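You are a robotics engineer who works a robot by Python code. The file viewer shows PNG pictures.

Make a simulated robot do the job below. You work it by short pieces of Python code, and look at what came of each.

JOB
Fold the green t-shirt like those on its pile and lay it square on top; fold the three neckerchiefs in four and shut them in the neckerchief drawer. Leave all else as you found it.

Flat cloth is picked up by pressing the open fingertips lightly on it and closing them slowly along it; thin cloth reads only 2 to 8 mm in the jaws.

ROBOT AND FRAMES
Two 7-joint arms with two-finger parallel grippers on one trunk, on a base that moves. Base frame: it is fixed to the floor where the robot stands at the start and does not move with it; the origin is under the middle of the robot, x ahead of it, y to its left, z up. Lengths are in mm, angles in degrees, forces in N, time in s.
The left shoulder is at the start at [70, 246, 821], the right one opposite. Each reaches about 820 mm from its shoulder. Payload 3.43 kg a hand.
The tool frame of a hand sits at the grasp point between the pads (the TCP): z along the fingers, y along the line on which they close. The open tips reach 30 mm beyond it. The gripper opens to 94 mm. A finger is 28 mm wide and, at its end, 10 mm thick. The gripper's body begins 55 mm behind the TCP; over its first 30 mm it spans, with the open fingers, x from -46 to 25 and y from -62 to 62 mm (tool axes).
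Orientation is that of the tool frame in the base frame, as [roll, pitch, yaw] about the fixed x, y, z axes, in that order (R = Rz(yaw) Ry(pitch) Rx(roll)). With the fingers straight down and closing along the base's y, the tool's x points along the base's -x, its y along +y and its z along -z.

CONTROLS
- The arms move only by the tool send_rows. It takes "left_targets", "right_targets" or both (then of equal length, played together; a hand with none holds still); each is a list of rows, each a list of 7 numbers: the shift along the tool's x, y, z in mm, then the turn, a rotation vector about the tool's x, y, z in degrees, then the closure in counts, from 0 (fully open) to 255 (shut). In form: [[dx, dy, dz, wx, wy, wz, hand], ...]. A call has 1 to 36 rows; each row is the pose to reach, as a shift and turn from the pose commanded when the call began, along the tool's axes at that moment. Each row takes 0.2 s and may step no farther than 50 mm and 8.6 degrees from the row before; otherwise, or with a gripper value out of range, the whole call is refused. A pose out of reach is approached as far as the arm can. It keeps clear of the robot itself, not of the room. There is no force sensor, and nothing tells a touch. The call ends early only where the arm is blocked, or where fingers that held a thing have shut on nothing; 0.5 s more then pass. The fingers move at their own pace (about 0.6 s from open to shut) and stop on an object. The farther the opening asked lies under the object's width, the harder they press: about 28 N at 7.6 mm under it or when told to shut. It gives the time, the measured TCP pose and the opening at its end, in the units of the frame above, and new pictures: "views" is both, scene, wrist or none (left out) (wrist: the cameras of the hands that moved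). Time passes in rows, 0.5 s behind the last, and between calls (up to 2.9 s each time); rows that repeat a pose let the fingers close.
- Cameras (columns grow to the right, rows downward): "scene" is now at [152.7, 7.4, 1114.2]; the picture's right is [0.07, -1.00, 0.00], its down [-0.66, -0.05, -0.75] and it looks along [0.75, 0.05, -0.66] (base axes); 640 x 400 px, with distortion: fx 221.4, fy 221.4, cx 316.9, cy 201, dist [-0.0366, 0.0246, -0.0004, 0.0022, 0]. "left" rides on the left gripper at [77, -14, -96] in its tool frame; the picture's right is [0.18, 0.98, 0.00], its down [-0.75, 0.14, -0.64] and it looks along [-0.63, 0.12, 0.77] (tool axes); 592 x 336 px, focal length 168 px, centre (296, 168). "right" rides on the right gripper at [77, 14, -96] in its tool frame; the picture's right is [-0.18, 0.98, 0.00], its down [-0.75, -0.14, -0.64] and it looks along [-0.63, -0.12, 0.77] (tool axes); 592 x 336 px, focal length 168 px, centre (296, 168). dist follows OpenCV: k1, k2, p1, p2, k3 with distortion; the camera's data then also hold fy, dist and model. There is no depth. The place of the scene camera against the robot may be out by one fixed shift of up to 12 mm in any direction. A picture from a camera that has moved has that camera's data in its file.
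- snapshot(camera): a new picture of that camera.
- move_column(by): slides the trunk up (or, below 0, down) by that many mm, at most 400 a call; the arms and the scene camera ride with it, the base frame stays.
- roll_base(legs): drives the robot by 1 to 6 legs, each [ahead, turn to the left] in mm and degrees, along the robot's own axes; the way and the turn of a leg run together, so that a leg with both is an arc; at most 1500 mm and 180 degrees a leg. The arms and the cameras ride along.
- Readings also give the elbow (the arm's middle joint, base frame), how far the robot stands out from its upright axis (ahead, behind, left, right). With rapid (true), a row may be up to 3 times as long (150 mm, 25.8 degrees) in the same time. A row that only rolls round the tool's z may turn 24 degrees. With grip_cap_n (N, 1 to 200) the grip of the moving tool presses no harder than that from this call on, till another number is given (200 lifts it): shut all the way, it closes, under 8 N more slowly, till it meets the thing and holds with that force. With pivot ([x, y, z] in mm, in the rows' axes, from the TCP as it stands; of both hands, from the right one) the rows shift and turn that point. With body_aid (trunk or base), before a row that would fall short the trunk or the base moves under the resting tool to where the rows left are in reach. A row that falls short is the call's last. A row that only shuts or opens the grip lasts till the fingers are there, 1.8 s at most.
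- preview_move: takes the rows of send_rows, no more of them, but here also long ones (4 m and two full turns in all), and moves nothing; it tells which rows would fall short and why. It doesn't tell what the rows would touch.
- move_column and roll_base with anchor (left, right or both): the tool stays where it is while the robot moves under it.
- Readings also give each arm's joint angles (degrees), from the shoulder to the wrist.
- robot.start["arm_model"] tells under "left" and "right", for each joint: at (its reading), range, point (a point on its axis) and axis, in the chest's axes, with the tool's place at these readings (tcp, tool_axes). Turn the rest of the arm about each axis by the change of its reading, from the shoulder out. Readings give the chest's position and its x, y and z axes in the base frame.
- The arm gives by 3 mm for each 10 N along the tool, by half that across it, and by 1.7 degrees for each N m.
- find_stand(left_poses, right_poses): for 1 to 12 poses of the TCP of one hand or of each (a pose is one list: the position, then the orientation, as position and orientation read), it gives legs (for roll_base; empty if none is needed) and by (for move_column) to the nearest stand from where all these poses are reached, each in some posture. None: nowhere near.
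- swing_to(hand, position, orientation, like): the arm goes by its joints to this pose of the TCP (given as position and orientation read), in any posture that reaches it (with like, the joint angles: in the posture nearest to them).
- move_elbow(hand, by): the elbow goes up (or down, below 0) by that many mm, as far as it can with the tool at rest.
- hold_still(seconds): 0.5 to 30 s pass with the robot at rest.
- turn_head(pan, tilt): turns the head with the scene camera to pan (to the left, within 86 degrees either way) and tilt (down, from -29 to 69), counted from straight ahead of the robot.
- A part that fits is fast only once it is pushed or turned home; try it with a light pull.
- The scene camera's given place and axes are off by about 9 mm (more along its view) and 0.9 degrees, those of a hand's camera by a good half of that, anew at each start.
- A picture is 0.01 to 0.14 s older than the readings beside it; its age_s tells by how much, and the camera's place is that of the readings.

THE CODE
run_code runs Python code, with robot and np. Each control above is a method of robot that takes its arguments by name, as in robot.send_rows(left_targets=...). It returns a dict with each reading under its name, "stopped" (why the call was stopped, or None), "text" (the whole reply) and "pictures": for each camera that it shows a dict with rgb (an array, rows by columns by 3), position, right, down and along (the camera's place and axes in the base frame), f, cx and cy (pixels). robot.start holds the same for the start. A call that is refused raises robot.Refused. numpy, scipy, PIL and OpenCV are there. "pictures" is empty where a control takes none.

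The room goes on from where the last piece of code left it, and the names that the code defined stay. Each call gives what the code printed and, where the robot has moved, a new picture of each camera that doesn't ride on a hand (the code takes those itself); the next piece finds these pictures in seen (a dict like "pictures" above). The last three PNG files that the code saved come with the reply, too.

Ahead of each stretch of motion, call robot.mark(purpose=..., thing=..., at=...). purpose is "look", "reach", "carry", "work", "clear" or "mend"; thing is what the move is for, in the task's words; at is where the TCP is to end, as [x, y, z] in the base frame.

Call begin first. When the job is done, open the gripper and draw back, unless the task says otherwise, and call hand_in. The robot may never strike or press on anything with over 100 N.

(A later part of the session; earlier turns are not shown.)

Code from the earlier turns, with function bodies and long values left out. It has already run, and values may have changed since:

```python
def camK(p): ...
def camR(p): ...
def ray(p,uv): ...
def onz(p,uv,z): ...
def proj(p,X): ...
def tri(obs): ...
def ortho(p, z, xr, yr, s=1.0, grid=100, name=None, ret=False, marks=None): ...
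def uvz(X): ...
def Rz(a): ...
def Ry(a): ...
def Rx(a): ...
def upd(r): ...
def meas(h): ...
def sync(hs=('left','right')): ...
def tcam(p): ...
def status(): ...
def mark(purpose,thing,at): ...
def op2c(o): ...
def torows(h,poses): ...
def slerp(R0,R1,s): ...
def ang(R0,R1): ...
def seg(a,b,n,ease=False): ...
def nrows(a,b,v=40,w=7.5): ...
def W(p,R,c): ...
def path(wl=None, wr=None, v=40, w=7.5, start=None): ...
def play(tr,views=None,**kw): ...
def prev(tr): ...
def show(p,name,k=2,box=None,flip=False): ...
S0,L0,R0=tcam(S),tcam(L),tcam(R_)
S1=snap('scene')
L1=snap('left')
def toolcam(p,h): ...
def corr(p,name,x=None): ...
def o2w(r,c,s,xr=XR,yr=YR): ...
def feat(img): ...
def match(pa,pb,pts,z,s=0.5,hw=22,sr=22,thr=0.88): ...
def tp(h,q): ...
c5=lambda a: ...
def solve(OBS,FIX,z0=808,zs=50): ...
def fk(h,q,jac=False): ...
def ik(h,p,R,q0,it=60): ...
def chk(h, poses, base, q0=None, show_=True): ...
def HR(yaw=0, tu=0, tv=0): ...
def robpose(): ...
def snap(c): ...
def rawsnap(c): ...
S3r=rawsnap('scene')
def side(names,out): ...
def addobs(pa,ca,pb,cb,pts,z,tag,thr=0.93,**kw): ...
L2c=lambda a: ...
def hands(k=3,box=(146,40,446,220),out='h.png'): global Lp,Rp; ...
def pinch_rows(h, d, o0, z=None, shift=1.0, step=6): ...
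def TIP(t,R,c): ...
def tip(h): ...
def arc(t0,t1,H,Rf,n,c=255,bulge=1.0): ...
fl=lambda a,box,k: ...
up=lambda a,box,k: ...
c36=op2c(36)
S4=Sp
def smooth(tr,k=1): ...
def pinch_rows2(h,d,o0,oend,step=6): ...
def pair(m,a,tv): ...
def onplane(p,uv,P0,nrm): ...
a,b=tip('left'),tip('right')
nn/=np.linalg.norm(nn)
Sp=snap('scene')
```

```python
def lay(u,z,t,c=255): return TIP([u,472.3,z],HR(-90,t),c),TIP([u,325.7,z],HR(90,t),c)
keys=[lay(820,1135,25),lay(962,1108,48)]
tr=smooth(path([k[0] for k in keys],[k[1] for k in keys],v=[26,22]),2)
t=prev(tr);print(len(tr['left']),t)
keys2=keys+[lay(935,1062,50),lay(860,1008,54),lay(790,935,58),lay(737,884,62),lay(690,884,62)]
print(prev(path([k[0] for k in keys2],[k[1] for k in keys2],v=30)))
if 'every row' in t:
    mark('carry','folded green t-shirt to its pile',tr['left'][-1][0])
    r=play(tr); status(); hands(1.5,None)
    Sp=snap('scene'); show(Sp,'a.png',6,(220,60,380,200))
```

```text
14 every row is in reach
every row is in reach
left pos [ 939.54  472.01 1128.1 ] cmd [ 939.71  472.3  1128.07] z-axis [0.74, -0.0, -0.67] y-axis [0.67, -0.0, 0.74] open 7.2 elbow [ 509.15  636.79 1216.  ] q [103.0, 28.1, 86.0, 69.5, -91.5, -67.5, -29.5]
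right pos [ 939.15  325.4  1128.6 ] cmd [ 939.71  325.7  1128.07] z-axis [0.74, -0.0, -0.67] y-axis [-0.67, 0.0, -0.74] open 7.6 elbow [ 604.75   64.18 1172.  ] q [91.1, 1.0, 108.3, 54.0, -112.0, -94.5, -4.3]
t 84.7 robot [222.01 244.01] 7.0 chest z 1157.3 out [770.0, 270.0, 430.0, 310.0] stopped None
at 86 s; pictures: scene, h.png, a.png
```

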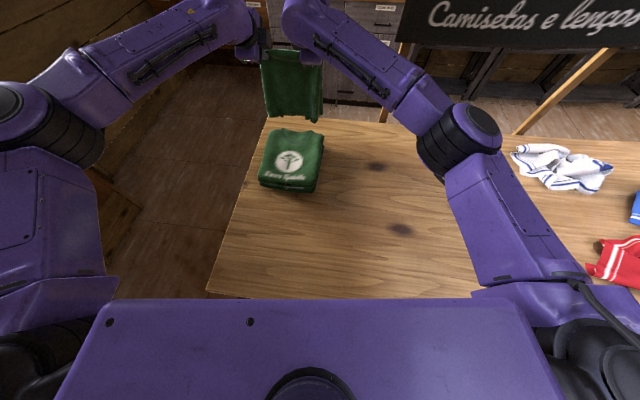

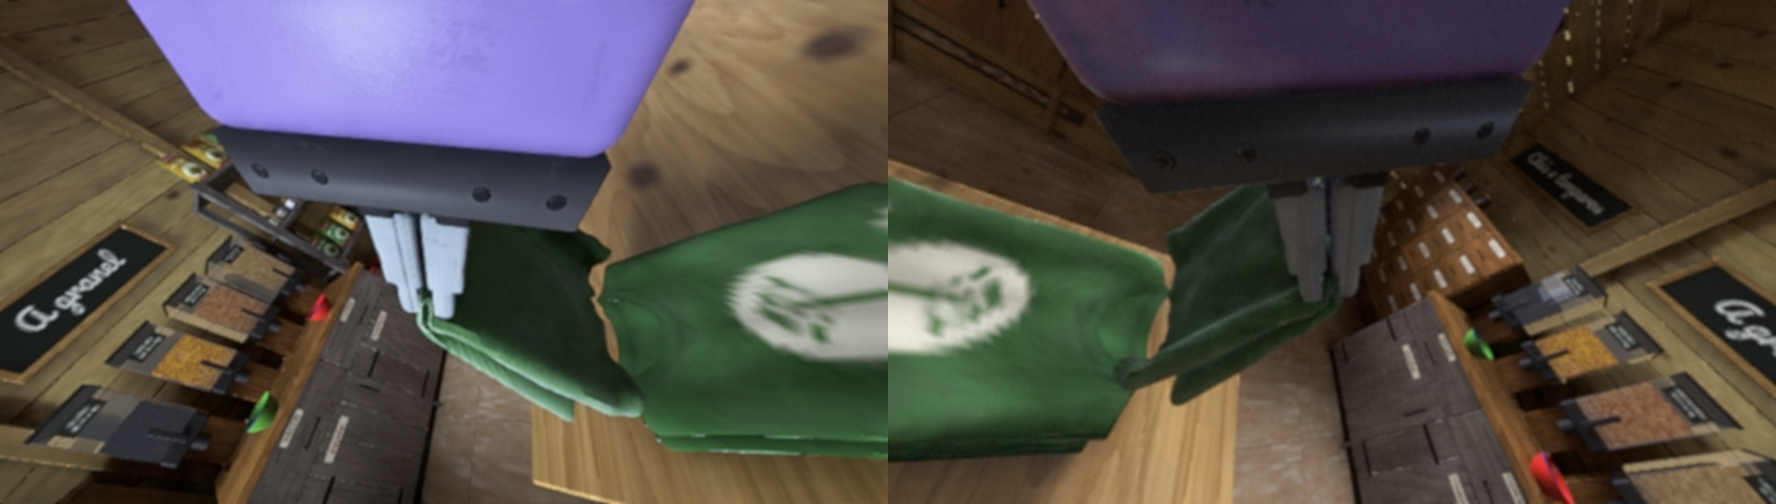

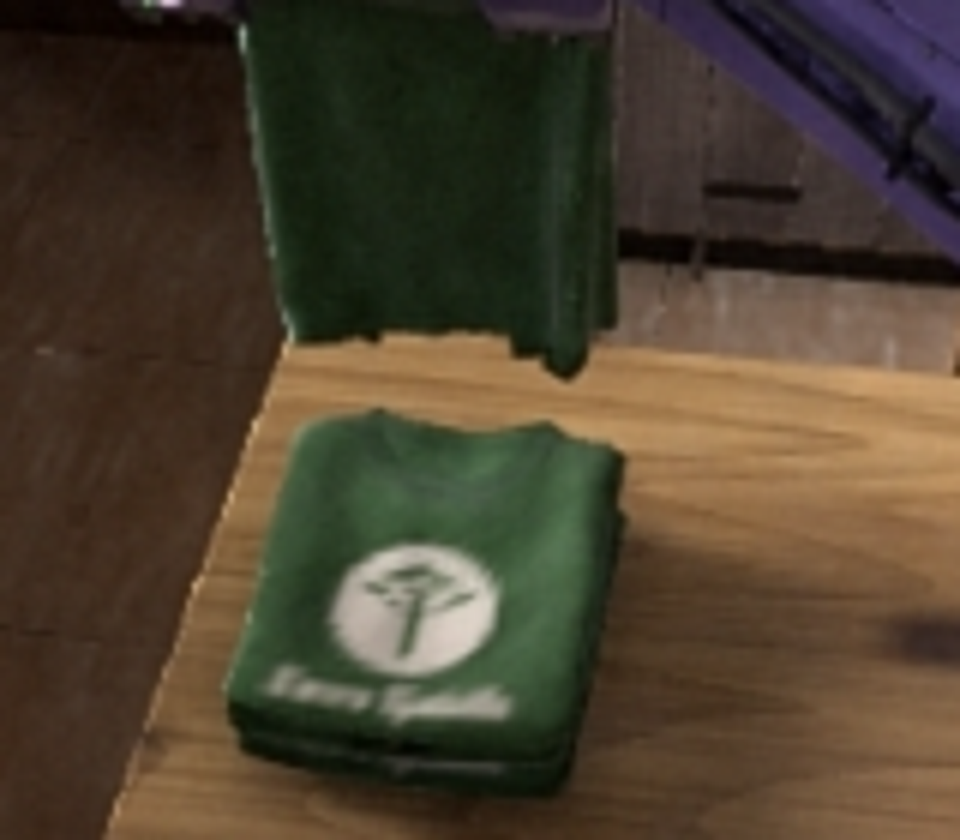

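```python
F=(0,0,592,336); b2=(220,60,380,200)
print('hem R',tri([(Rp,fl((232,375),F,1.5)),(Sp,up((568,378),b2,6)),(Lp,fl((610,255),F,1.5))]))
print('hem L',tri([(Lp,fl((638,408),F,1.5)),(Sp,up((297,342),b2,6)),(Rp,fl((283,240),F,1.5))]))
print('sh R',tri([(Rp,fl((290,402),F,1.5)),(Sp,up((612,328),b2,6))]))
print('hem mid',tri([(Lp,fl((596,310),F,1.5)),(Rp,fl((283,300),F,1.5))]),[onplane(Sp,up((440,333),b2,6),[u,0,0],np.array([1.,0,0])) for u in(960,975,990)])
print('sh L',onz(Lp,fl((572,417),F,1.5),905))
```

```text
hem R (array([917.94, 327.96, 916.83]), [array([-0.5,  0.8]), array([-0.5,  1.1]), array([2.3, 1.2])])
hem L (array([927.63, 483.26, 918.6 ]), [array([1.6, 2.7]), array([-0.3,  1.2]), array([-2. ,  0.9])])
sh R (array([964.87, 306.79, 919.3 ]), [array([-0. ,  0.1]), array([0., 0.])])
hem mid (array([939.51, 399.02, 923.33]), [array([-0.3,  0. ]), array([-0.3, -0. ])]) [array([960.  , 406.45, 910.79]), array([975.  , 410.26, 898.55]), array([990.  , 414.06, 886.3 ])]
sh L [987.41 491.6  905.  ]
at 86 s; pictures: none, as the robot has not moved
```

```python
keys=[lay(996,1075,52),lay(994,1043,52),lay(940,1040,52),lay(890,1025,53),lay(845,992,55)]
tr=smooth(path([k[0] for k in keys],[k[1] for k in keys],v=17),1)
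t=prev(tr);print(len(tr['left']),t)
if 'every row' in t:
    mark('carry','folded green t-shirt: lay on its pile',tr['left'][-1][0])
    r=play(tr); status(); hands(1.5,None)
    Sp=snap('scene'); show(Sp,'a.png',6,(220,80,380,220))
```

```text
17 every row is in reach
left pos [ 820.59  472.04 1009.3 ] cmd [ 820.43  472.3  1009.21] z-axis [0.82, 0.0, -0.57] y-axis [0.58, -0.0, 0.82] open 7.1 elbow [ 445.51  721.16 1168.  ] q [94.5, 49.5, 78.7, 110.4, -125.2, -65.4, 2.4]
right pos [ 820.5   325.64 1008.9 ] cmd [ 820.43  325.7  1009.21] z-axis [0.82, -0.0, -0.58] y-axis [-0.58, 0.0, -0.82] open 7.6 elbow [ 603.83   -3.14 1093.  ] q [76.2, 14.4, 98.3, 93.5, -123.1, -107.9, 26.9]
t 92.0 robot [222.01 244.01] 7.0 chest z 1157.6 out [660.0, 270.0, 520.0, 350.0] stopped None
at 93 s; pictures: scene, h.png, a.png
```

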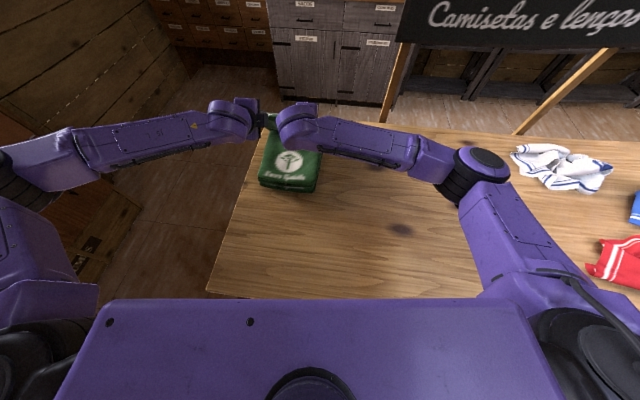

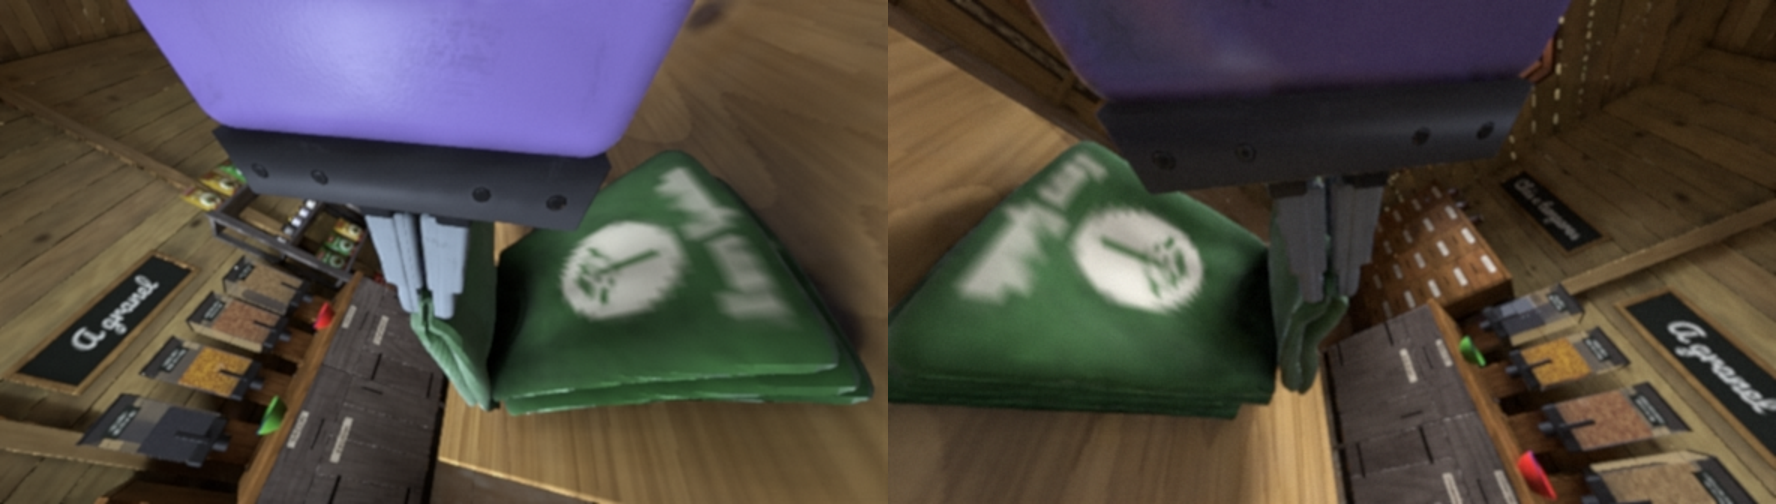

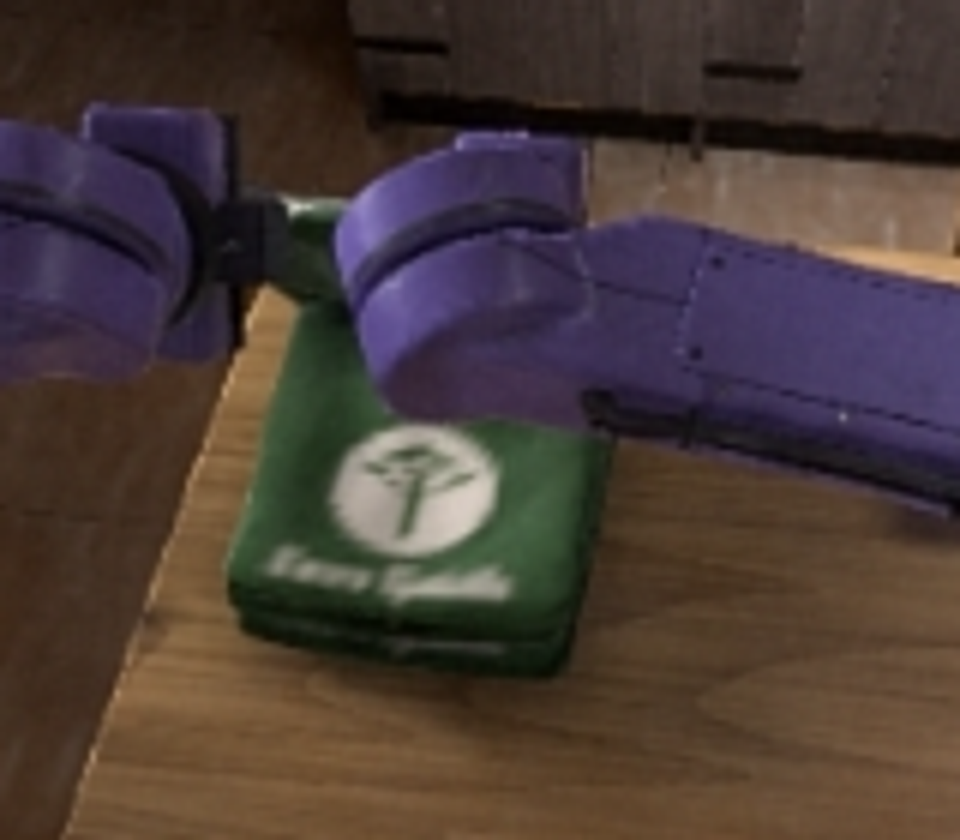

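```python
keys=[lay(790,945,60),lay(742,888,68)]
tr=smooth(path([k[0] for k in keys],[k[1] for k in keys],v=15),1)
t=prev(tr);print(len(tr['left']),t)
if 'every row' in t:
    mark('carry','folded green t-shirt: lay on its pile',tr['left'][-1][0])
    r=play(tr); status(); hands(1.5,None)
    Sp=snap('scene'); show(Sp,'a.png',6,(220,80,380,220))
    ortho(Sp,880,(660,1020),(260,560),2.4,name='o.png',grid=50)
```

```text
11 every row is in reach
left pos [714.29 472.35 899.2 ] cmd [714.18 472.3  899.24] z-axis [0.93, -0.0, -0.37] y-axis [0.37, -0.0, 0.93] open 7.1 elbow [ 476.02  678.46 1229.  ] q [112.9, 35.2, 28.2, 126.8, -163.7, -80.1, 68.2]
right pos [713.63 325.87 899.1 ] cmd [714.18 325.7  899.24] z-axis [0.93, -0.0, -0.37] y-axis [-0.37, 0.0, -0.93] open 7.6 elbow [ 578.79   -3.04 1025.  ] q [63.4, 13.8, 81.4, 104.9, -143.8, -121.5, 52.8]
t 96.1 robot [222.01 244.01] 7.0 chest z 1157.4 out [550.0, 270.0, 480.0, 340.0] stopped None
at 97 s; pictures: scene, h.png, a.png, o.png
```

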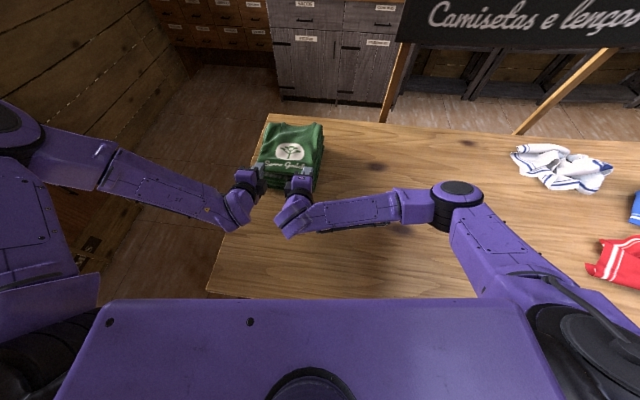

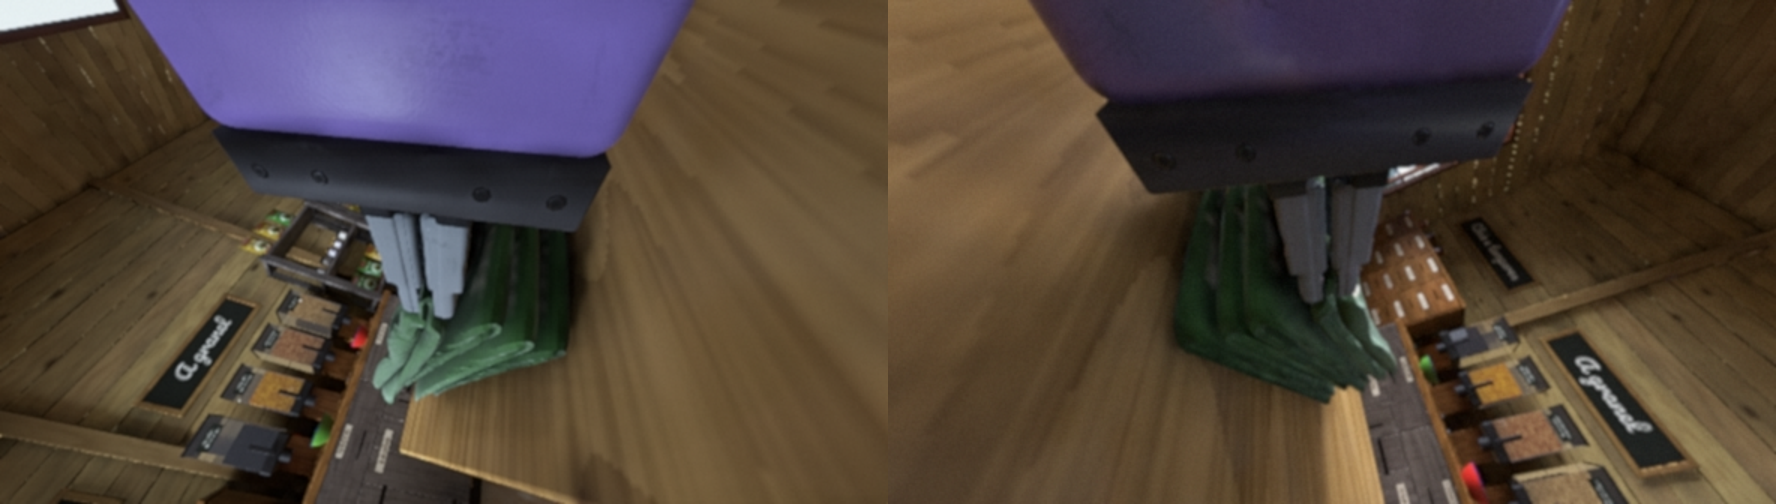

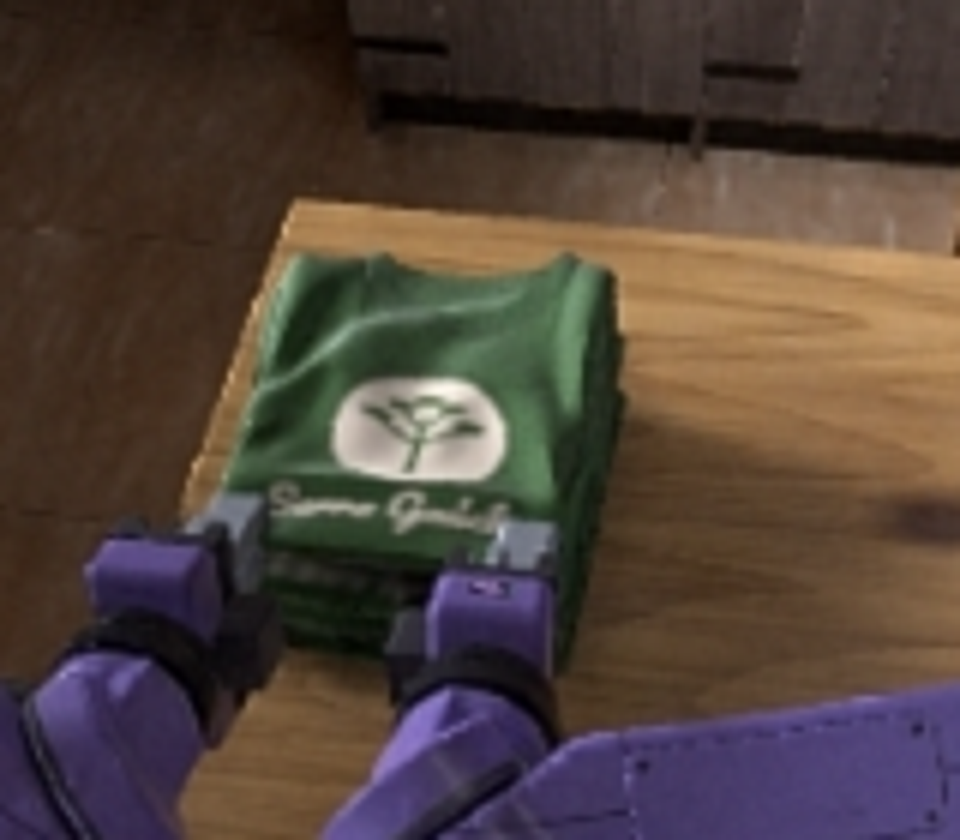

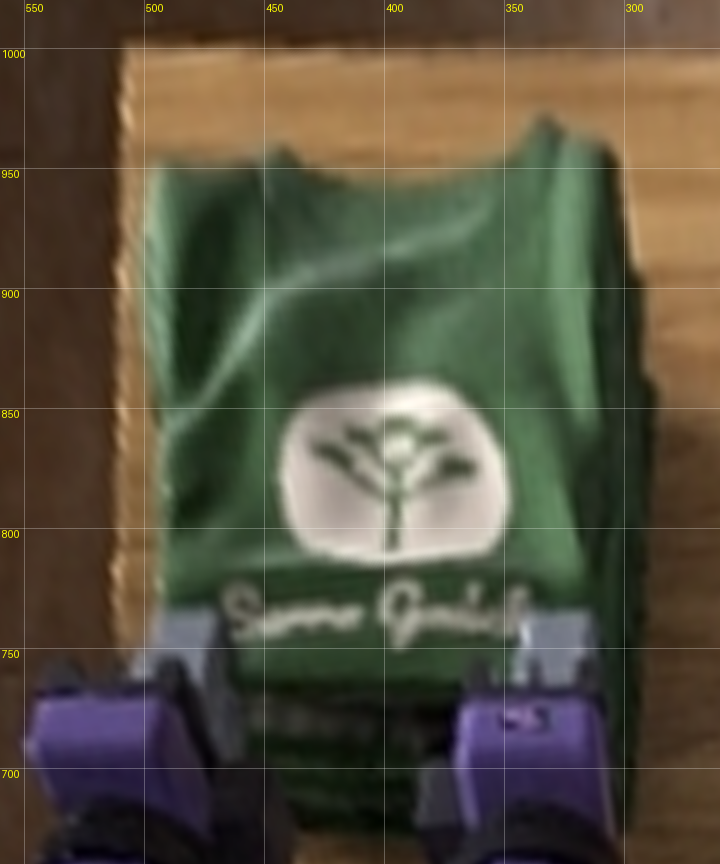

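```python
c22=op2c(22)
keys=[lay(733,881,70),lay(733,882,70,c22),lay(690,884,70,c22),lay(672,905,62,c22)]
tr=path([k[0] for k in keys],[k[1] for k in keys],v=[6,-3,12,20])
t=prev(tr);print(len(tr['left']),t)
if 'every row' in t:
    mark('clear','folded green t-shirt on its pile',tr['left'][-1][0])
    r=play(tr); status(); hands(1.5,None)
    Sp=snap('scene'); show(Sp,'a.png',6,(220,80,380,220))
    ortho(Sp,884,(660,1020),(260,560),2.4,name='o.png',grid=50)
```

```text
12 every row is in reach
left pos [645.16 472.86 919.  ] cmd [645.51 472.3  919.08] z-axis [0.88, -0.0, -0.47] y-axis [0.47, -0.0, 0.88] open 22.3 elbow [ 453.97  680.41 1272.  ] q [124.8, 35.6, 20.6, 141.9, -157.4, -82.5, 70.5]
right pos [645.32 325.26 918.8 ] cmd [645.51 325.7  919.08] z-axis [0.88, 0.0, -0.47] y-axis [-0.47, 0.0, -0.88] open 21.7 elbow [563.84   0.19 998.  ] q [56.9, 12.8, 86.9, 115.6, -131.7, -140.0, 59.0]
t 103.6 robot [222.01 244.01] 7.0 chest z 1156.9 out [490.0, 270.0, 480.0, 340.0] stopped None
at 104 s; pictures: scene, h.png, a.png, o.png
```

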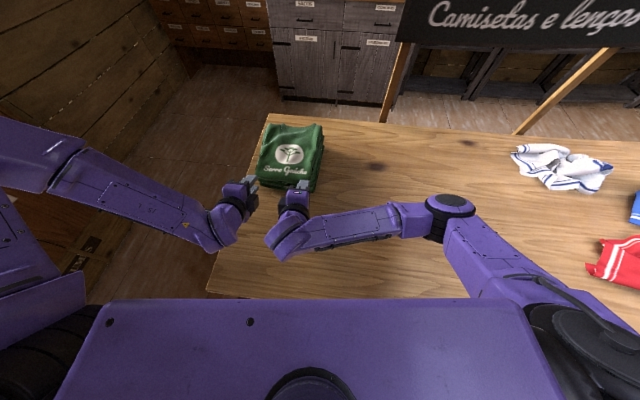

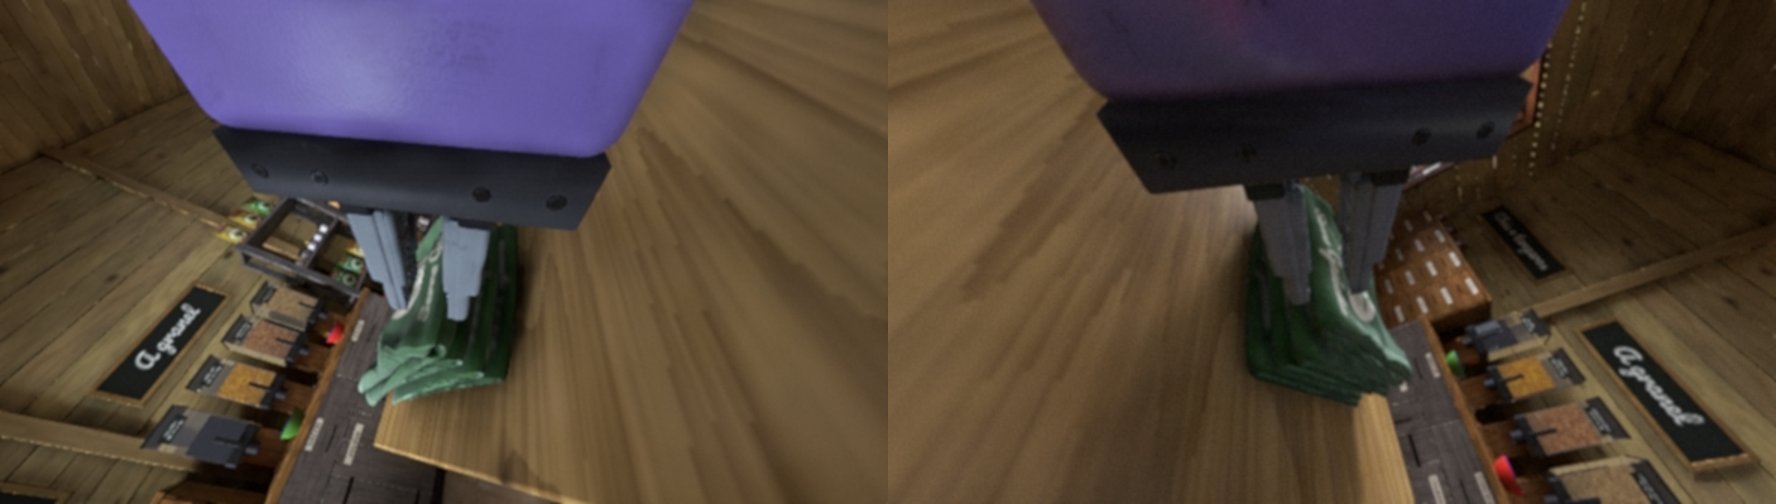

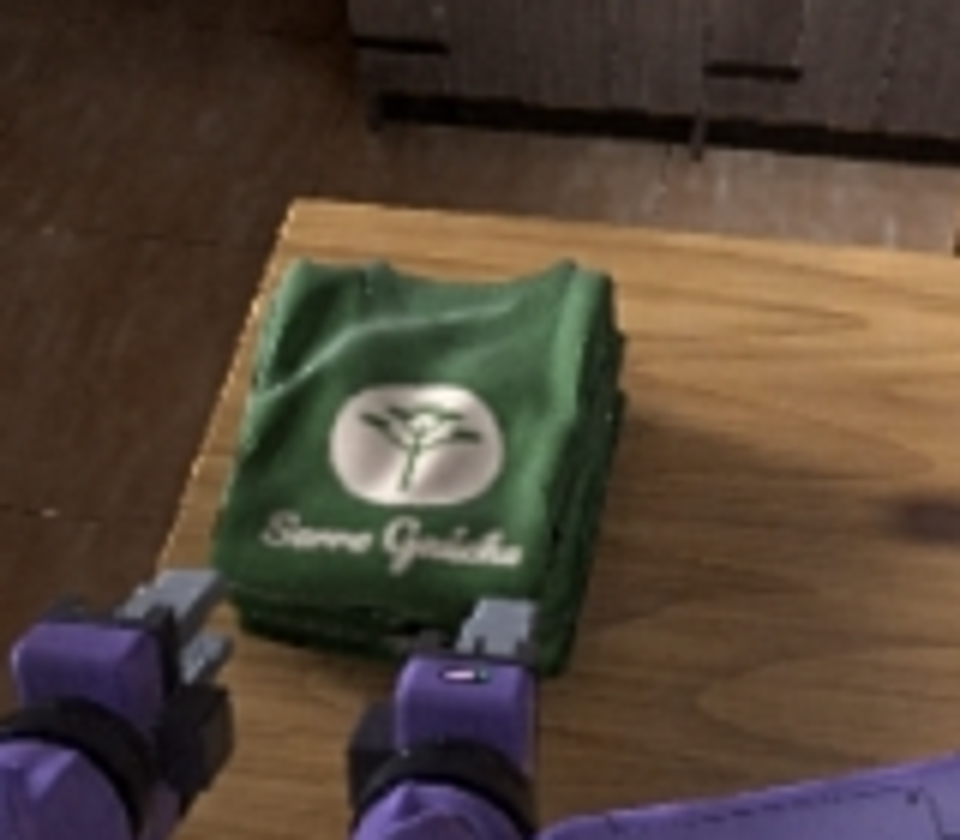

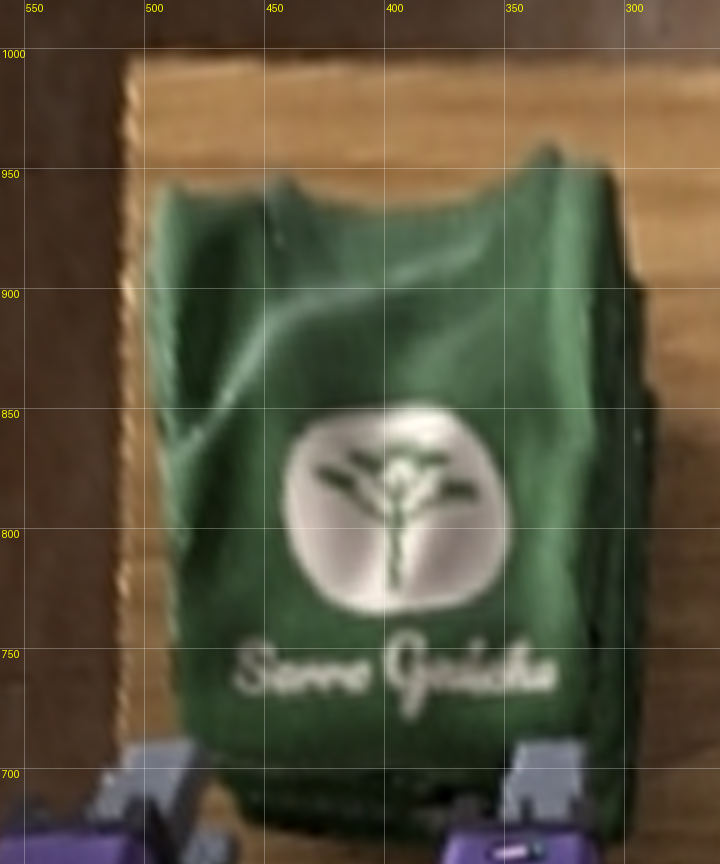

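```python
tr=smooth(path([TIP([680,490,980],HR(-88,35),c36),TIP([720,500,1060],HR(-83,0),c36)],[TIP([690,270,980],HR(92,35),c36),TIP([760,200,1060],HR(97,0),c36)],v=35),1)
t=prev(tr);print(len(tr['left']),t)
if 'every row' in t:
    mark('clear','folded green t-shirt on its pile',tr['left'][-1][0])
    r=play(tr); status(); hands(1.5,None)
    Sp=snap('scene')
    ortho(Lp,888,(660,1020),(260,560),2,name='t1.png',grid=50);ortho(Rp,888,(660,1020),(260,560),2,name='t2.png',grid=50);ortho(Sp,888,(660,1020),(260,560),2,name='t3.png',grid=50); side(['t1.png','t2.png','t3.png'],'o2.png')
```

```text
9 every row is in reach
left pos [ 719.53  499.95 1090.6 ] cmd [ 720.  500. 1090.] z-axis [-0.0, 0.0, -1.0] y-axis [0.99, 0.12, 0.0] open 36.2 elbow [ 422.63  638.43 1353.  ] q [142.7, 28.6, 37.9, 92.6, -18.7, -88.2, -28.3]
right pos [ 759.6   199.12 1090.8 ] cmd [ 760.  200. 1090.] z-axis [-0.0, 0.01, -1.0] y-axis [-0.99, -0.13, 0.0] open 35.8 elbow [ 598.77  -74.98 1170.  ] q [90.5, 28.7, 109.2, 86.8, -36.1, -140.6, 22.2]
t 106.6 robot [221.92 244.05] 7.0 chest z 1157.6 out [590.0, 270.0, 450.0, 440.0] stopped None
at 107 s; pictures: scene, h.png, o2.png
```

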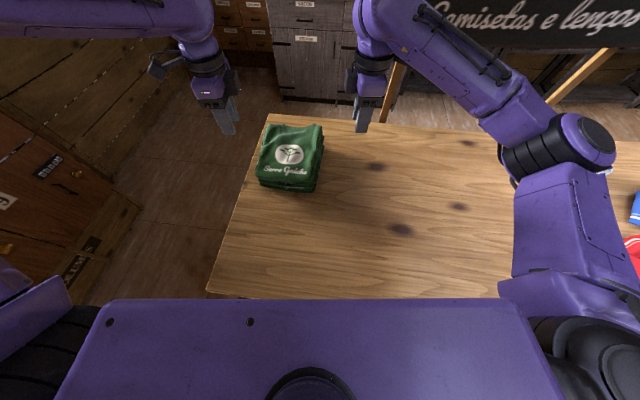

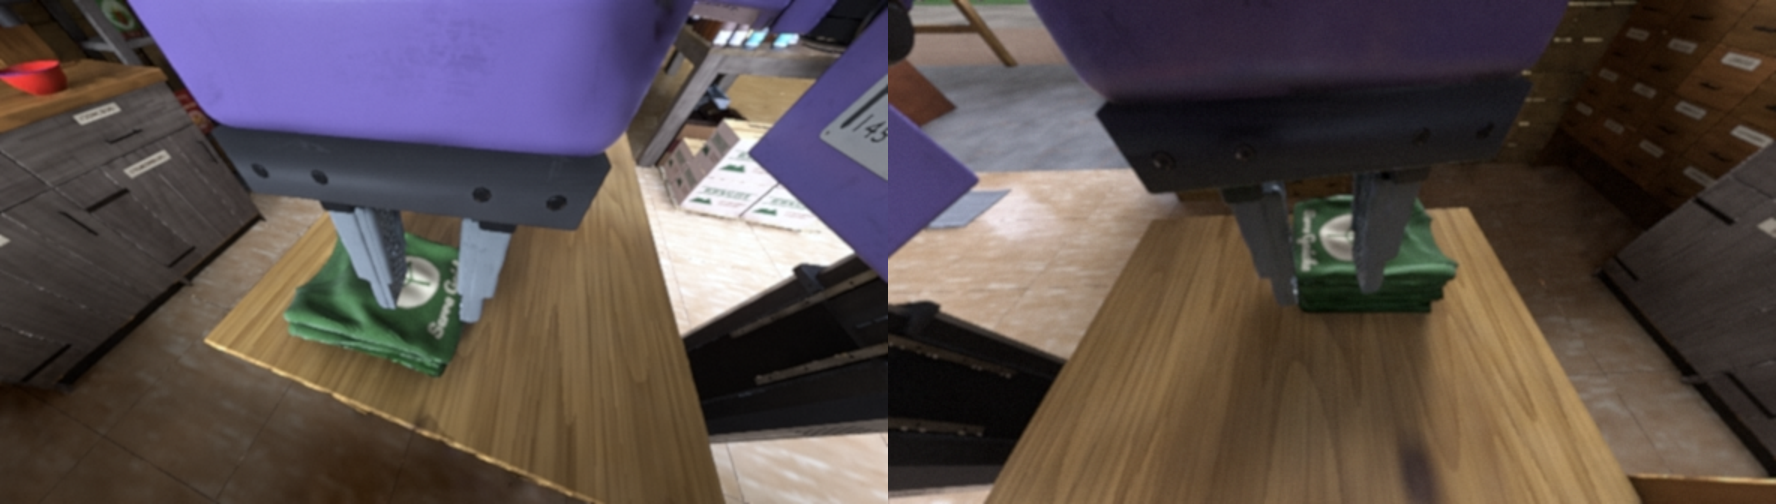

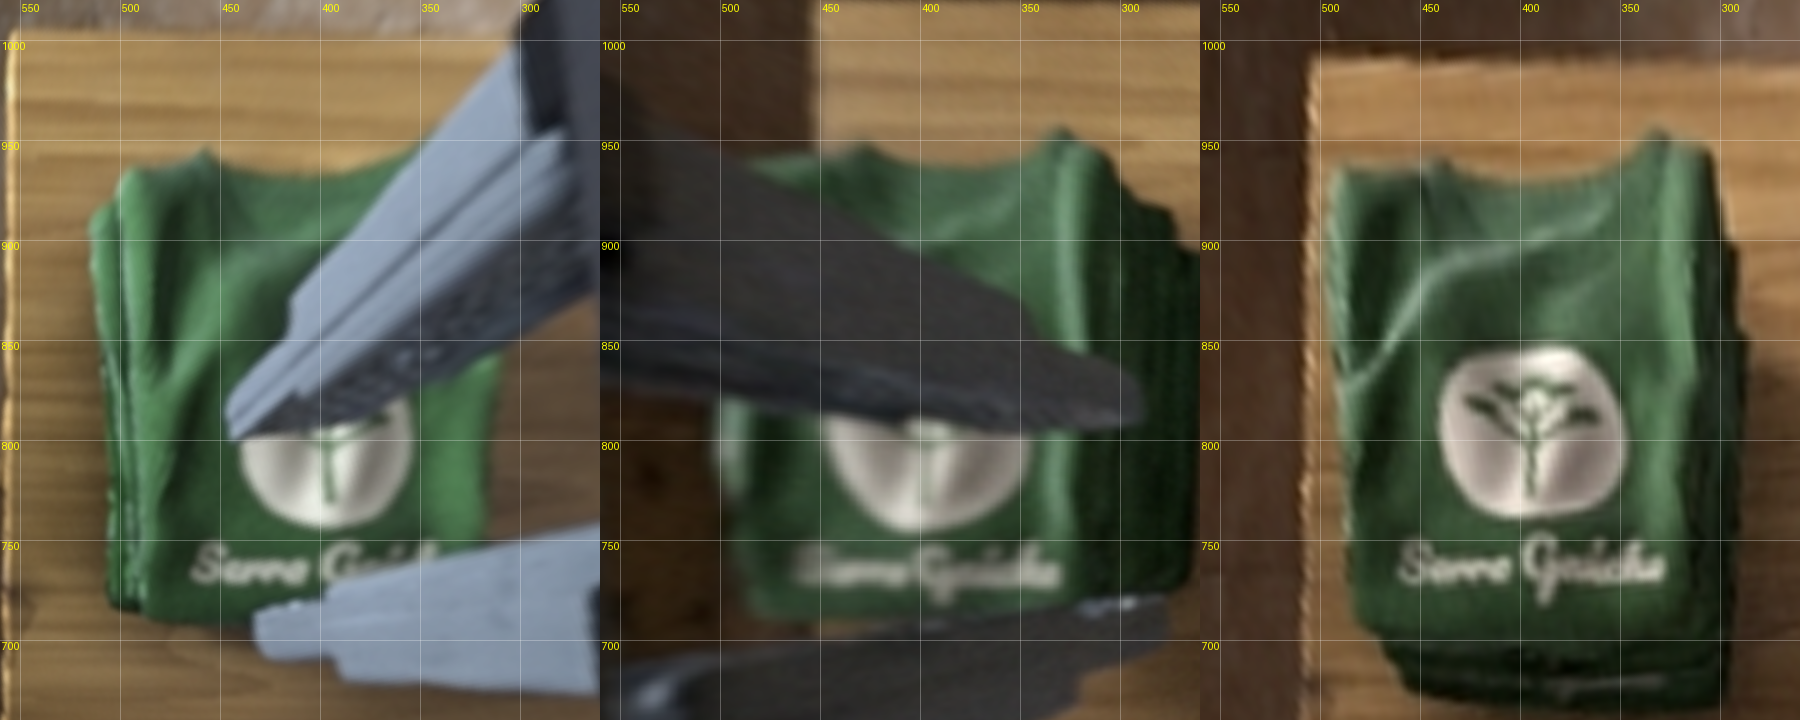

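```python
show(Lp,'t1.png',6,(270,70,420,200),True); show(Rp,'t2.png',6,(195,110,345,220),True); side(['t1.png','t2.png'],'h.png')
show(Sp,'a.png',10,(245,112,335,202))
```

```text
at 107 s; pictures: h.png, a.png
```

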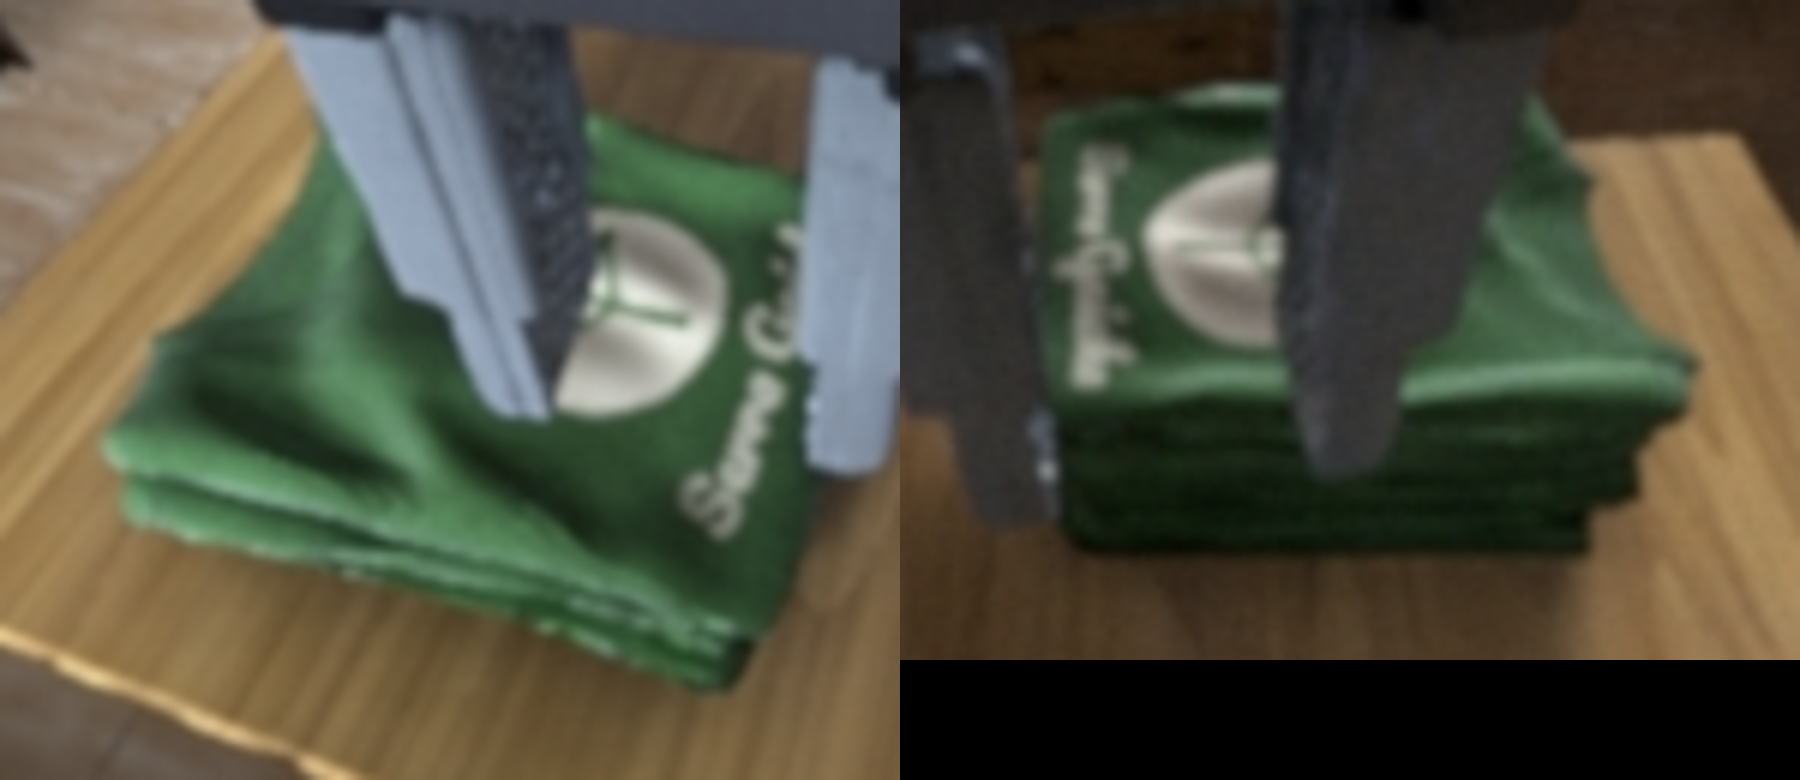

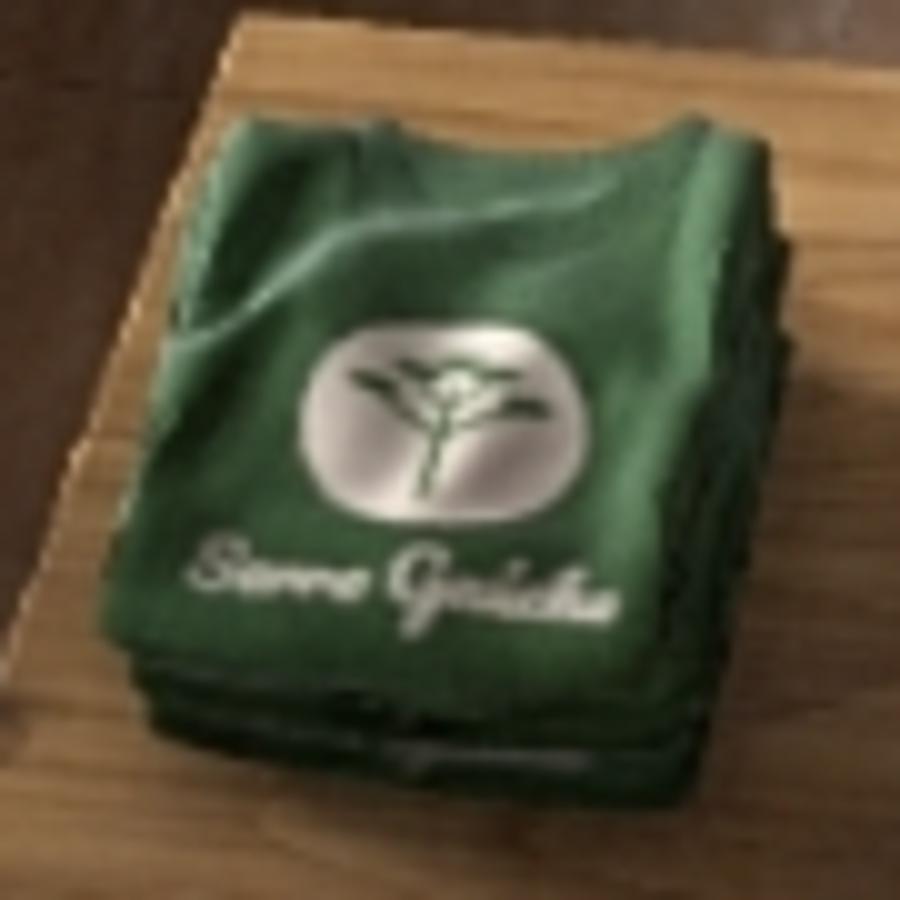

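```python
s0=corr(S0,'scene'); s1=corr(S1,'scene'); s3=corr(S3r,'scene'); l1=corr(L1,'left')
b0=(400,150,600,310)
show(s3,'t1.png',6,(390,225,590,300)); show(s1,'t2.png',5,(380,240,520,330)); side(['t1.png','t2.png'],'a.png')
for nm,a in dict(postL=(468,385),postR=(630,338),barL=(518,440),barR=(725,380),frontBL=(180,525),frontTL=(260,365),frontBR=(745,355),labelBL=(475,343)).items():
    print(nm,[onplane(s0,up(a,b0,6),[u,0,0],np.array([1.,0,0])) for u in(340,390)])
```

```text
postL [array([ 340.  , -526.95,  754.5 ]), array([ 390.  , -634.9 ,  672.66])]
postR [array([ 340.  , -614.68,  751.99]), array([ 390.  , -742.76,  669.57])]
barL [array([ 340.  , -588.44,  701.55]), array([ 390.  , -710.5 ,  607.55])]
barR [array([ 340.  , -716.95,  694.81]), array([ 390.  , -868.5 ,  599.27])]
frontBL [array([ 340.  , -403.42,  721.62]), array([ 390.  , -483.02,  632.23])]
frontTL [array([ 340.  , -402.12,  805.25]), array([ 390.  , -481.42,  735.06])]
frontBR [array([ 340.  , -715.61,  710.7 ]), array([ 390.  , -866.87,  618.8 ])]
labelBL [array([ 340.  , -513.91,  780.54]), array([ 390.  , -618.87,  704.68])]
at 107 s; pictures: a.png
```

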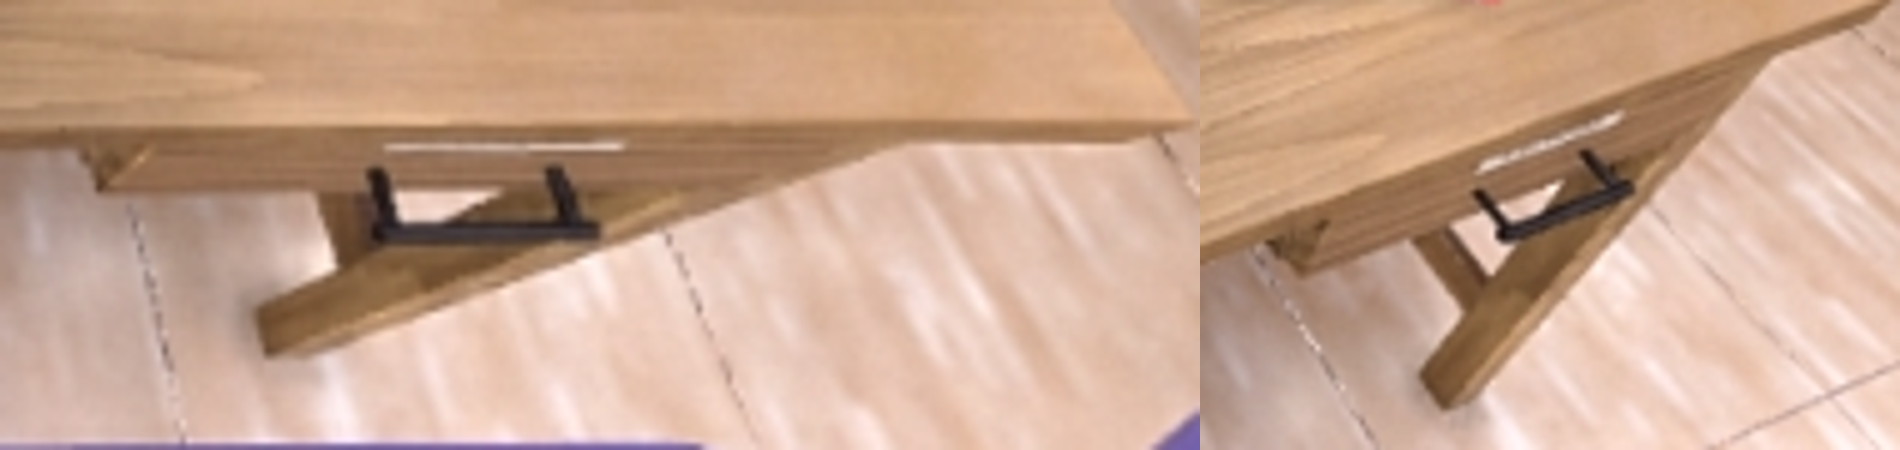

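```python
b3=(390,225,590,300); b1=(380,240,520,330)
for nm,(a,b,c) in dict(postL=((468,385),(376,172),(279,194)),postR=((630,338),(552,171),(385,154)),barL=((518,440),(380,234),(303,235)),barR=((725,380),(596,230),(431,187)),frontBL=((180,525),(102,191),(103,274))).items():
    print(nm,tri([(s0,up(a,b0,6)),(s3,up(b,b3,6)),(s1,up(c,b1,5))]))
names=[]
for i,(p,c) in enumerate(((S3r,'scene'),)):
    ortho(corr(p,c),820,(420,1100),(-960,-360),1.5,name=f't{i}.png',grid=50); names.append(f't{i}.png')
ortho(S4,820,(420,1100),(-960,-360),1.5,name='t1.png',grid=50); side(['t0.png','t1.png'],'o.png')
```

```text
postL (array([ 377.45, -611.52,  690.38]), [array([0.5, 0.4]), array([-0.5,  0.1]), array([ 0. , -0.6])])
postR (array([ 376.36, -711.57,  689.67]), [array([0.5, 0.3]), array([-0.4,  0. ]), array([-0. , -0.5])])
barL (array([ 344.37, -603.64,  690.23]), [array([0.7, 0.4]), array([-0.4, -0.3]), array([-0.1, -0.2])])
barR (array([ 341.82, -721.22,  691.65]), [array([-0.3,  0. ]), array([-0.3,  0.3]), array([ 0.3, -0.4])])
frontBL (array([ 385.72, -478.12,  638.16]), [array([0.4, 0.2]), array([-0.2, -0.1]), array([-0. , -0.1])])
at 107 s; pictures: o.png
```

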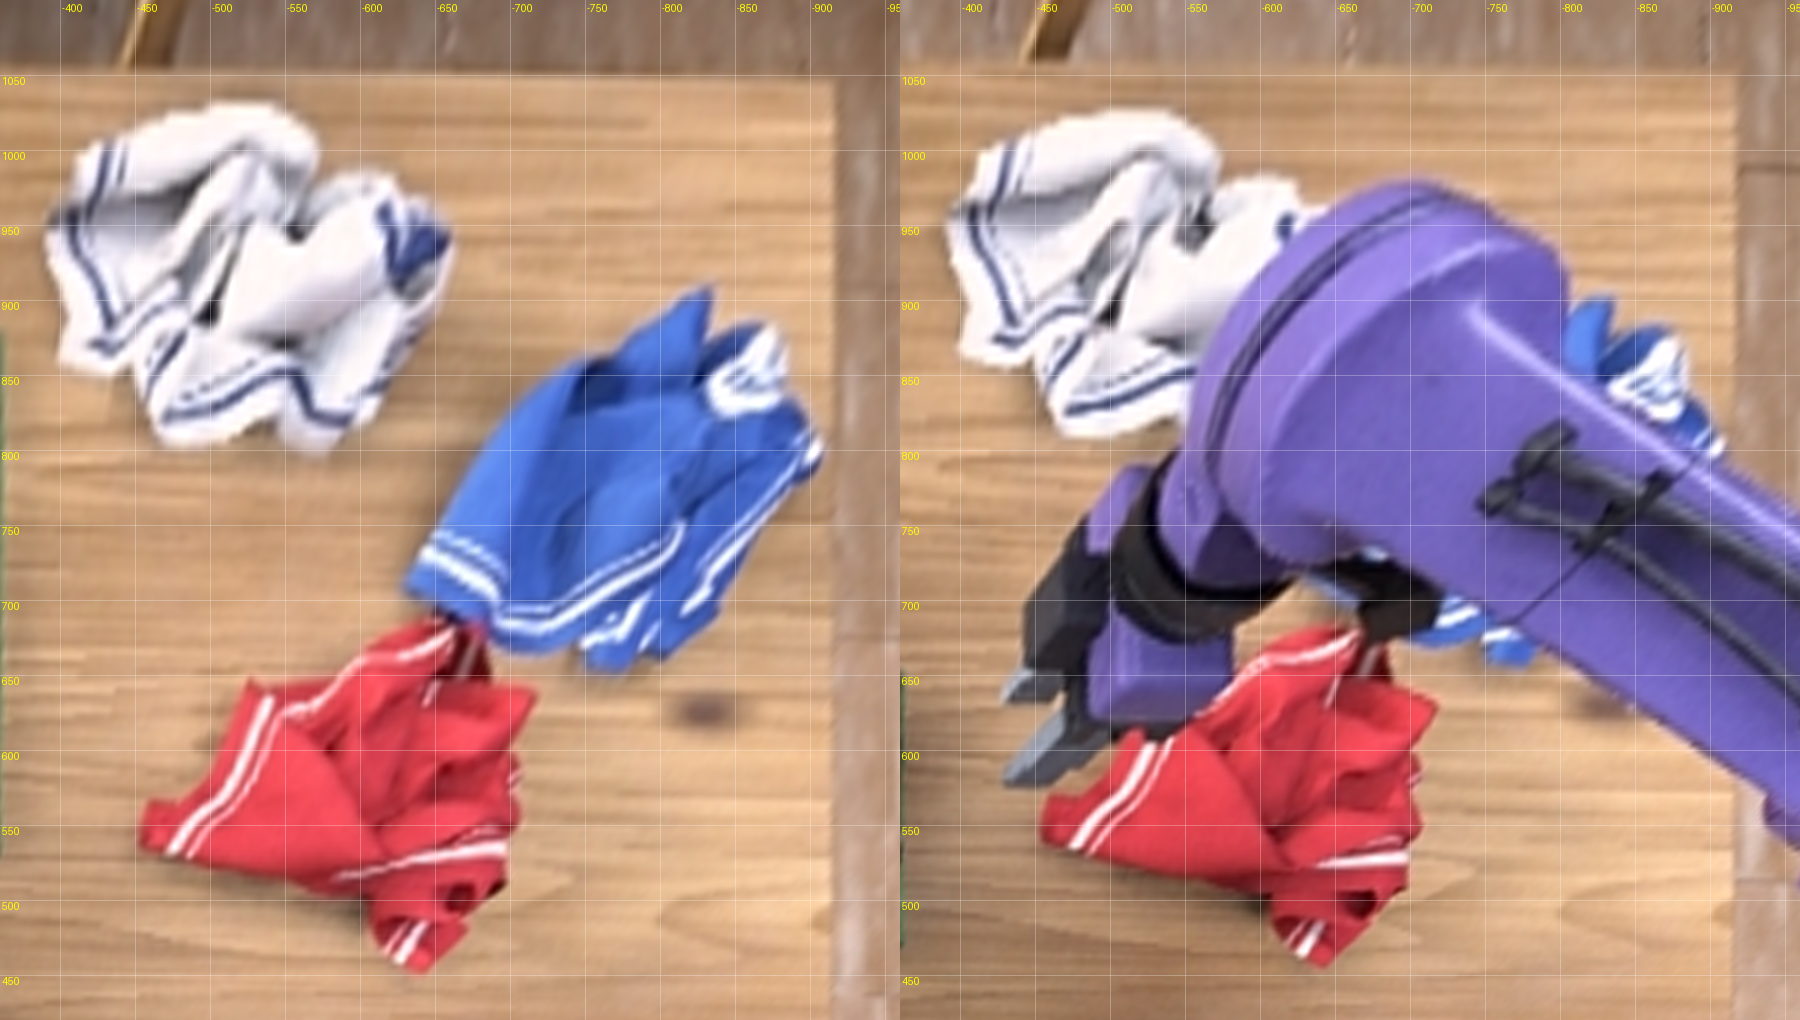

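```python
mark('reach','neckerchief drawer',[40,-770,1090])
r=upd(robot.roll_base(legs=[[0,-101],[495,0]])); sync(); status(); hands(1.5,None)
Sp=snap('scene'); show(Sp,'a.png',2.5)
```

```text
left pos [ 770.44  128.   1090.3 ] cmd [ 770.44  128.   1090.3 ] z-axis [0.0, 0.0, -1.0] y-axis [0.85, -0.53, 0.0] open 36.2 elbow [ 627.65  422.79 1352.  ] q [142.7, 28.6, 37.9, 92.6, -18.7, -88.0, -28.4]
right pos [ 612.67 -129.76 1090.3 ] cmd [ 612.67 -129.76 1090.3 ] z-axis [-0.0, 0.0, -1.0] y-axis [-0.84, 0.54, 0.0] open 35.8 elbow [ 314.79 -241.56 1171.  ] q [90.8, 28.5, 108.8, 86.6, -36.2, -140.4, 22.6]
t 113.1 robot [222.42 241.44] -32.2 chest z 1157.6 out [590.0, 270.0, 450.0, 440.0] stopped stopped in leg 1: the robot was blocked (the scanner: something stands in the base's way); the commanded pose is now the measured one
at 113 s; pictures: scene, h.png, a.png
```

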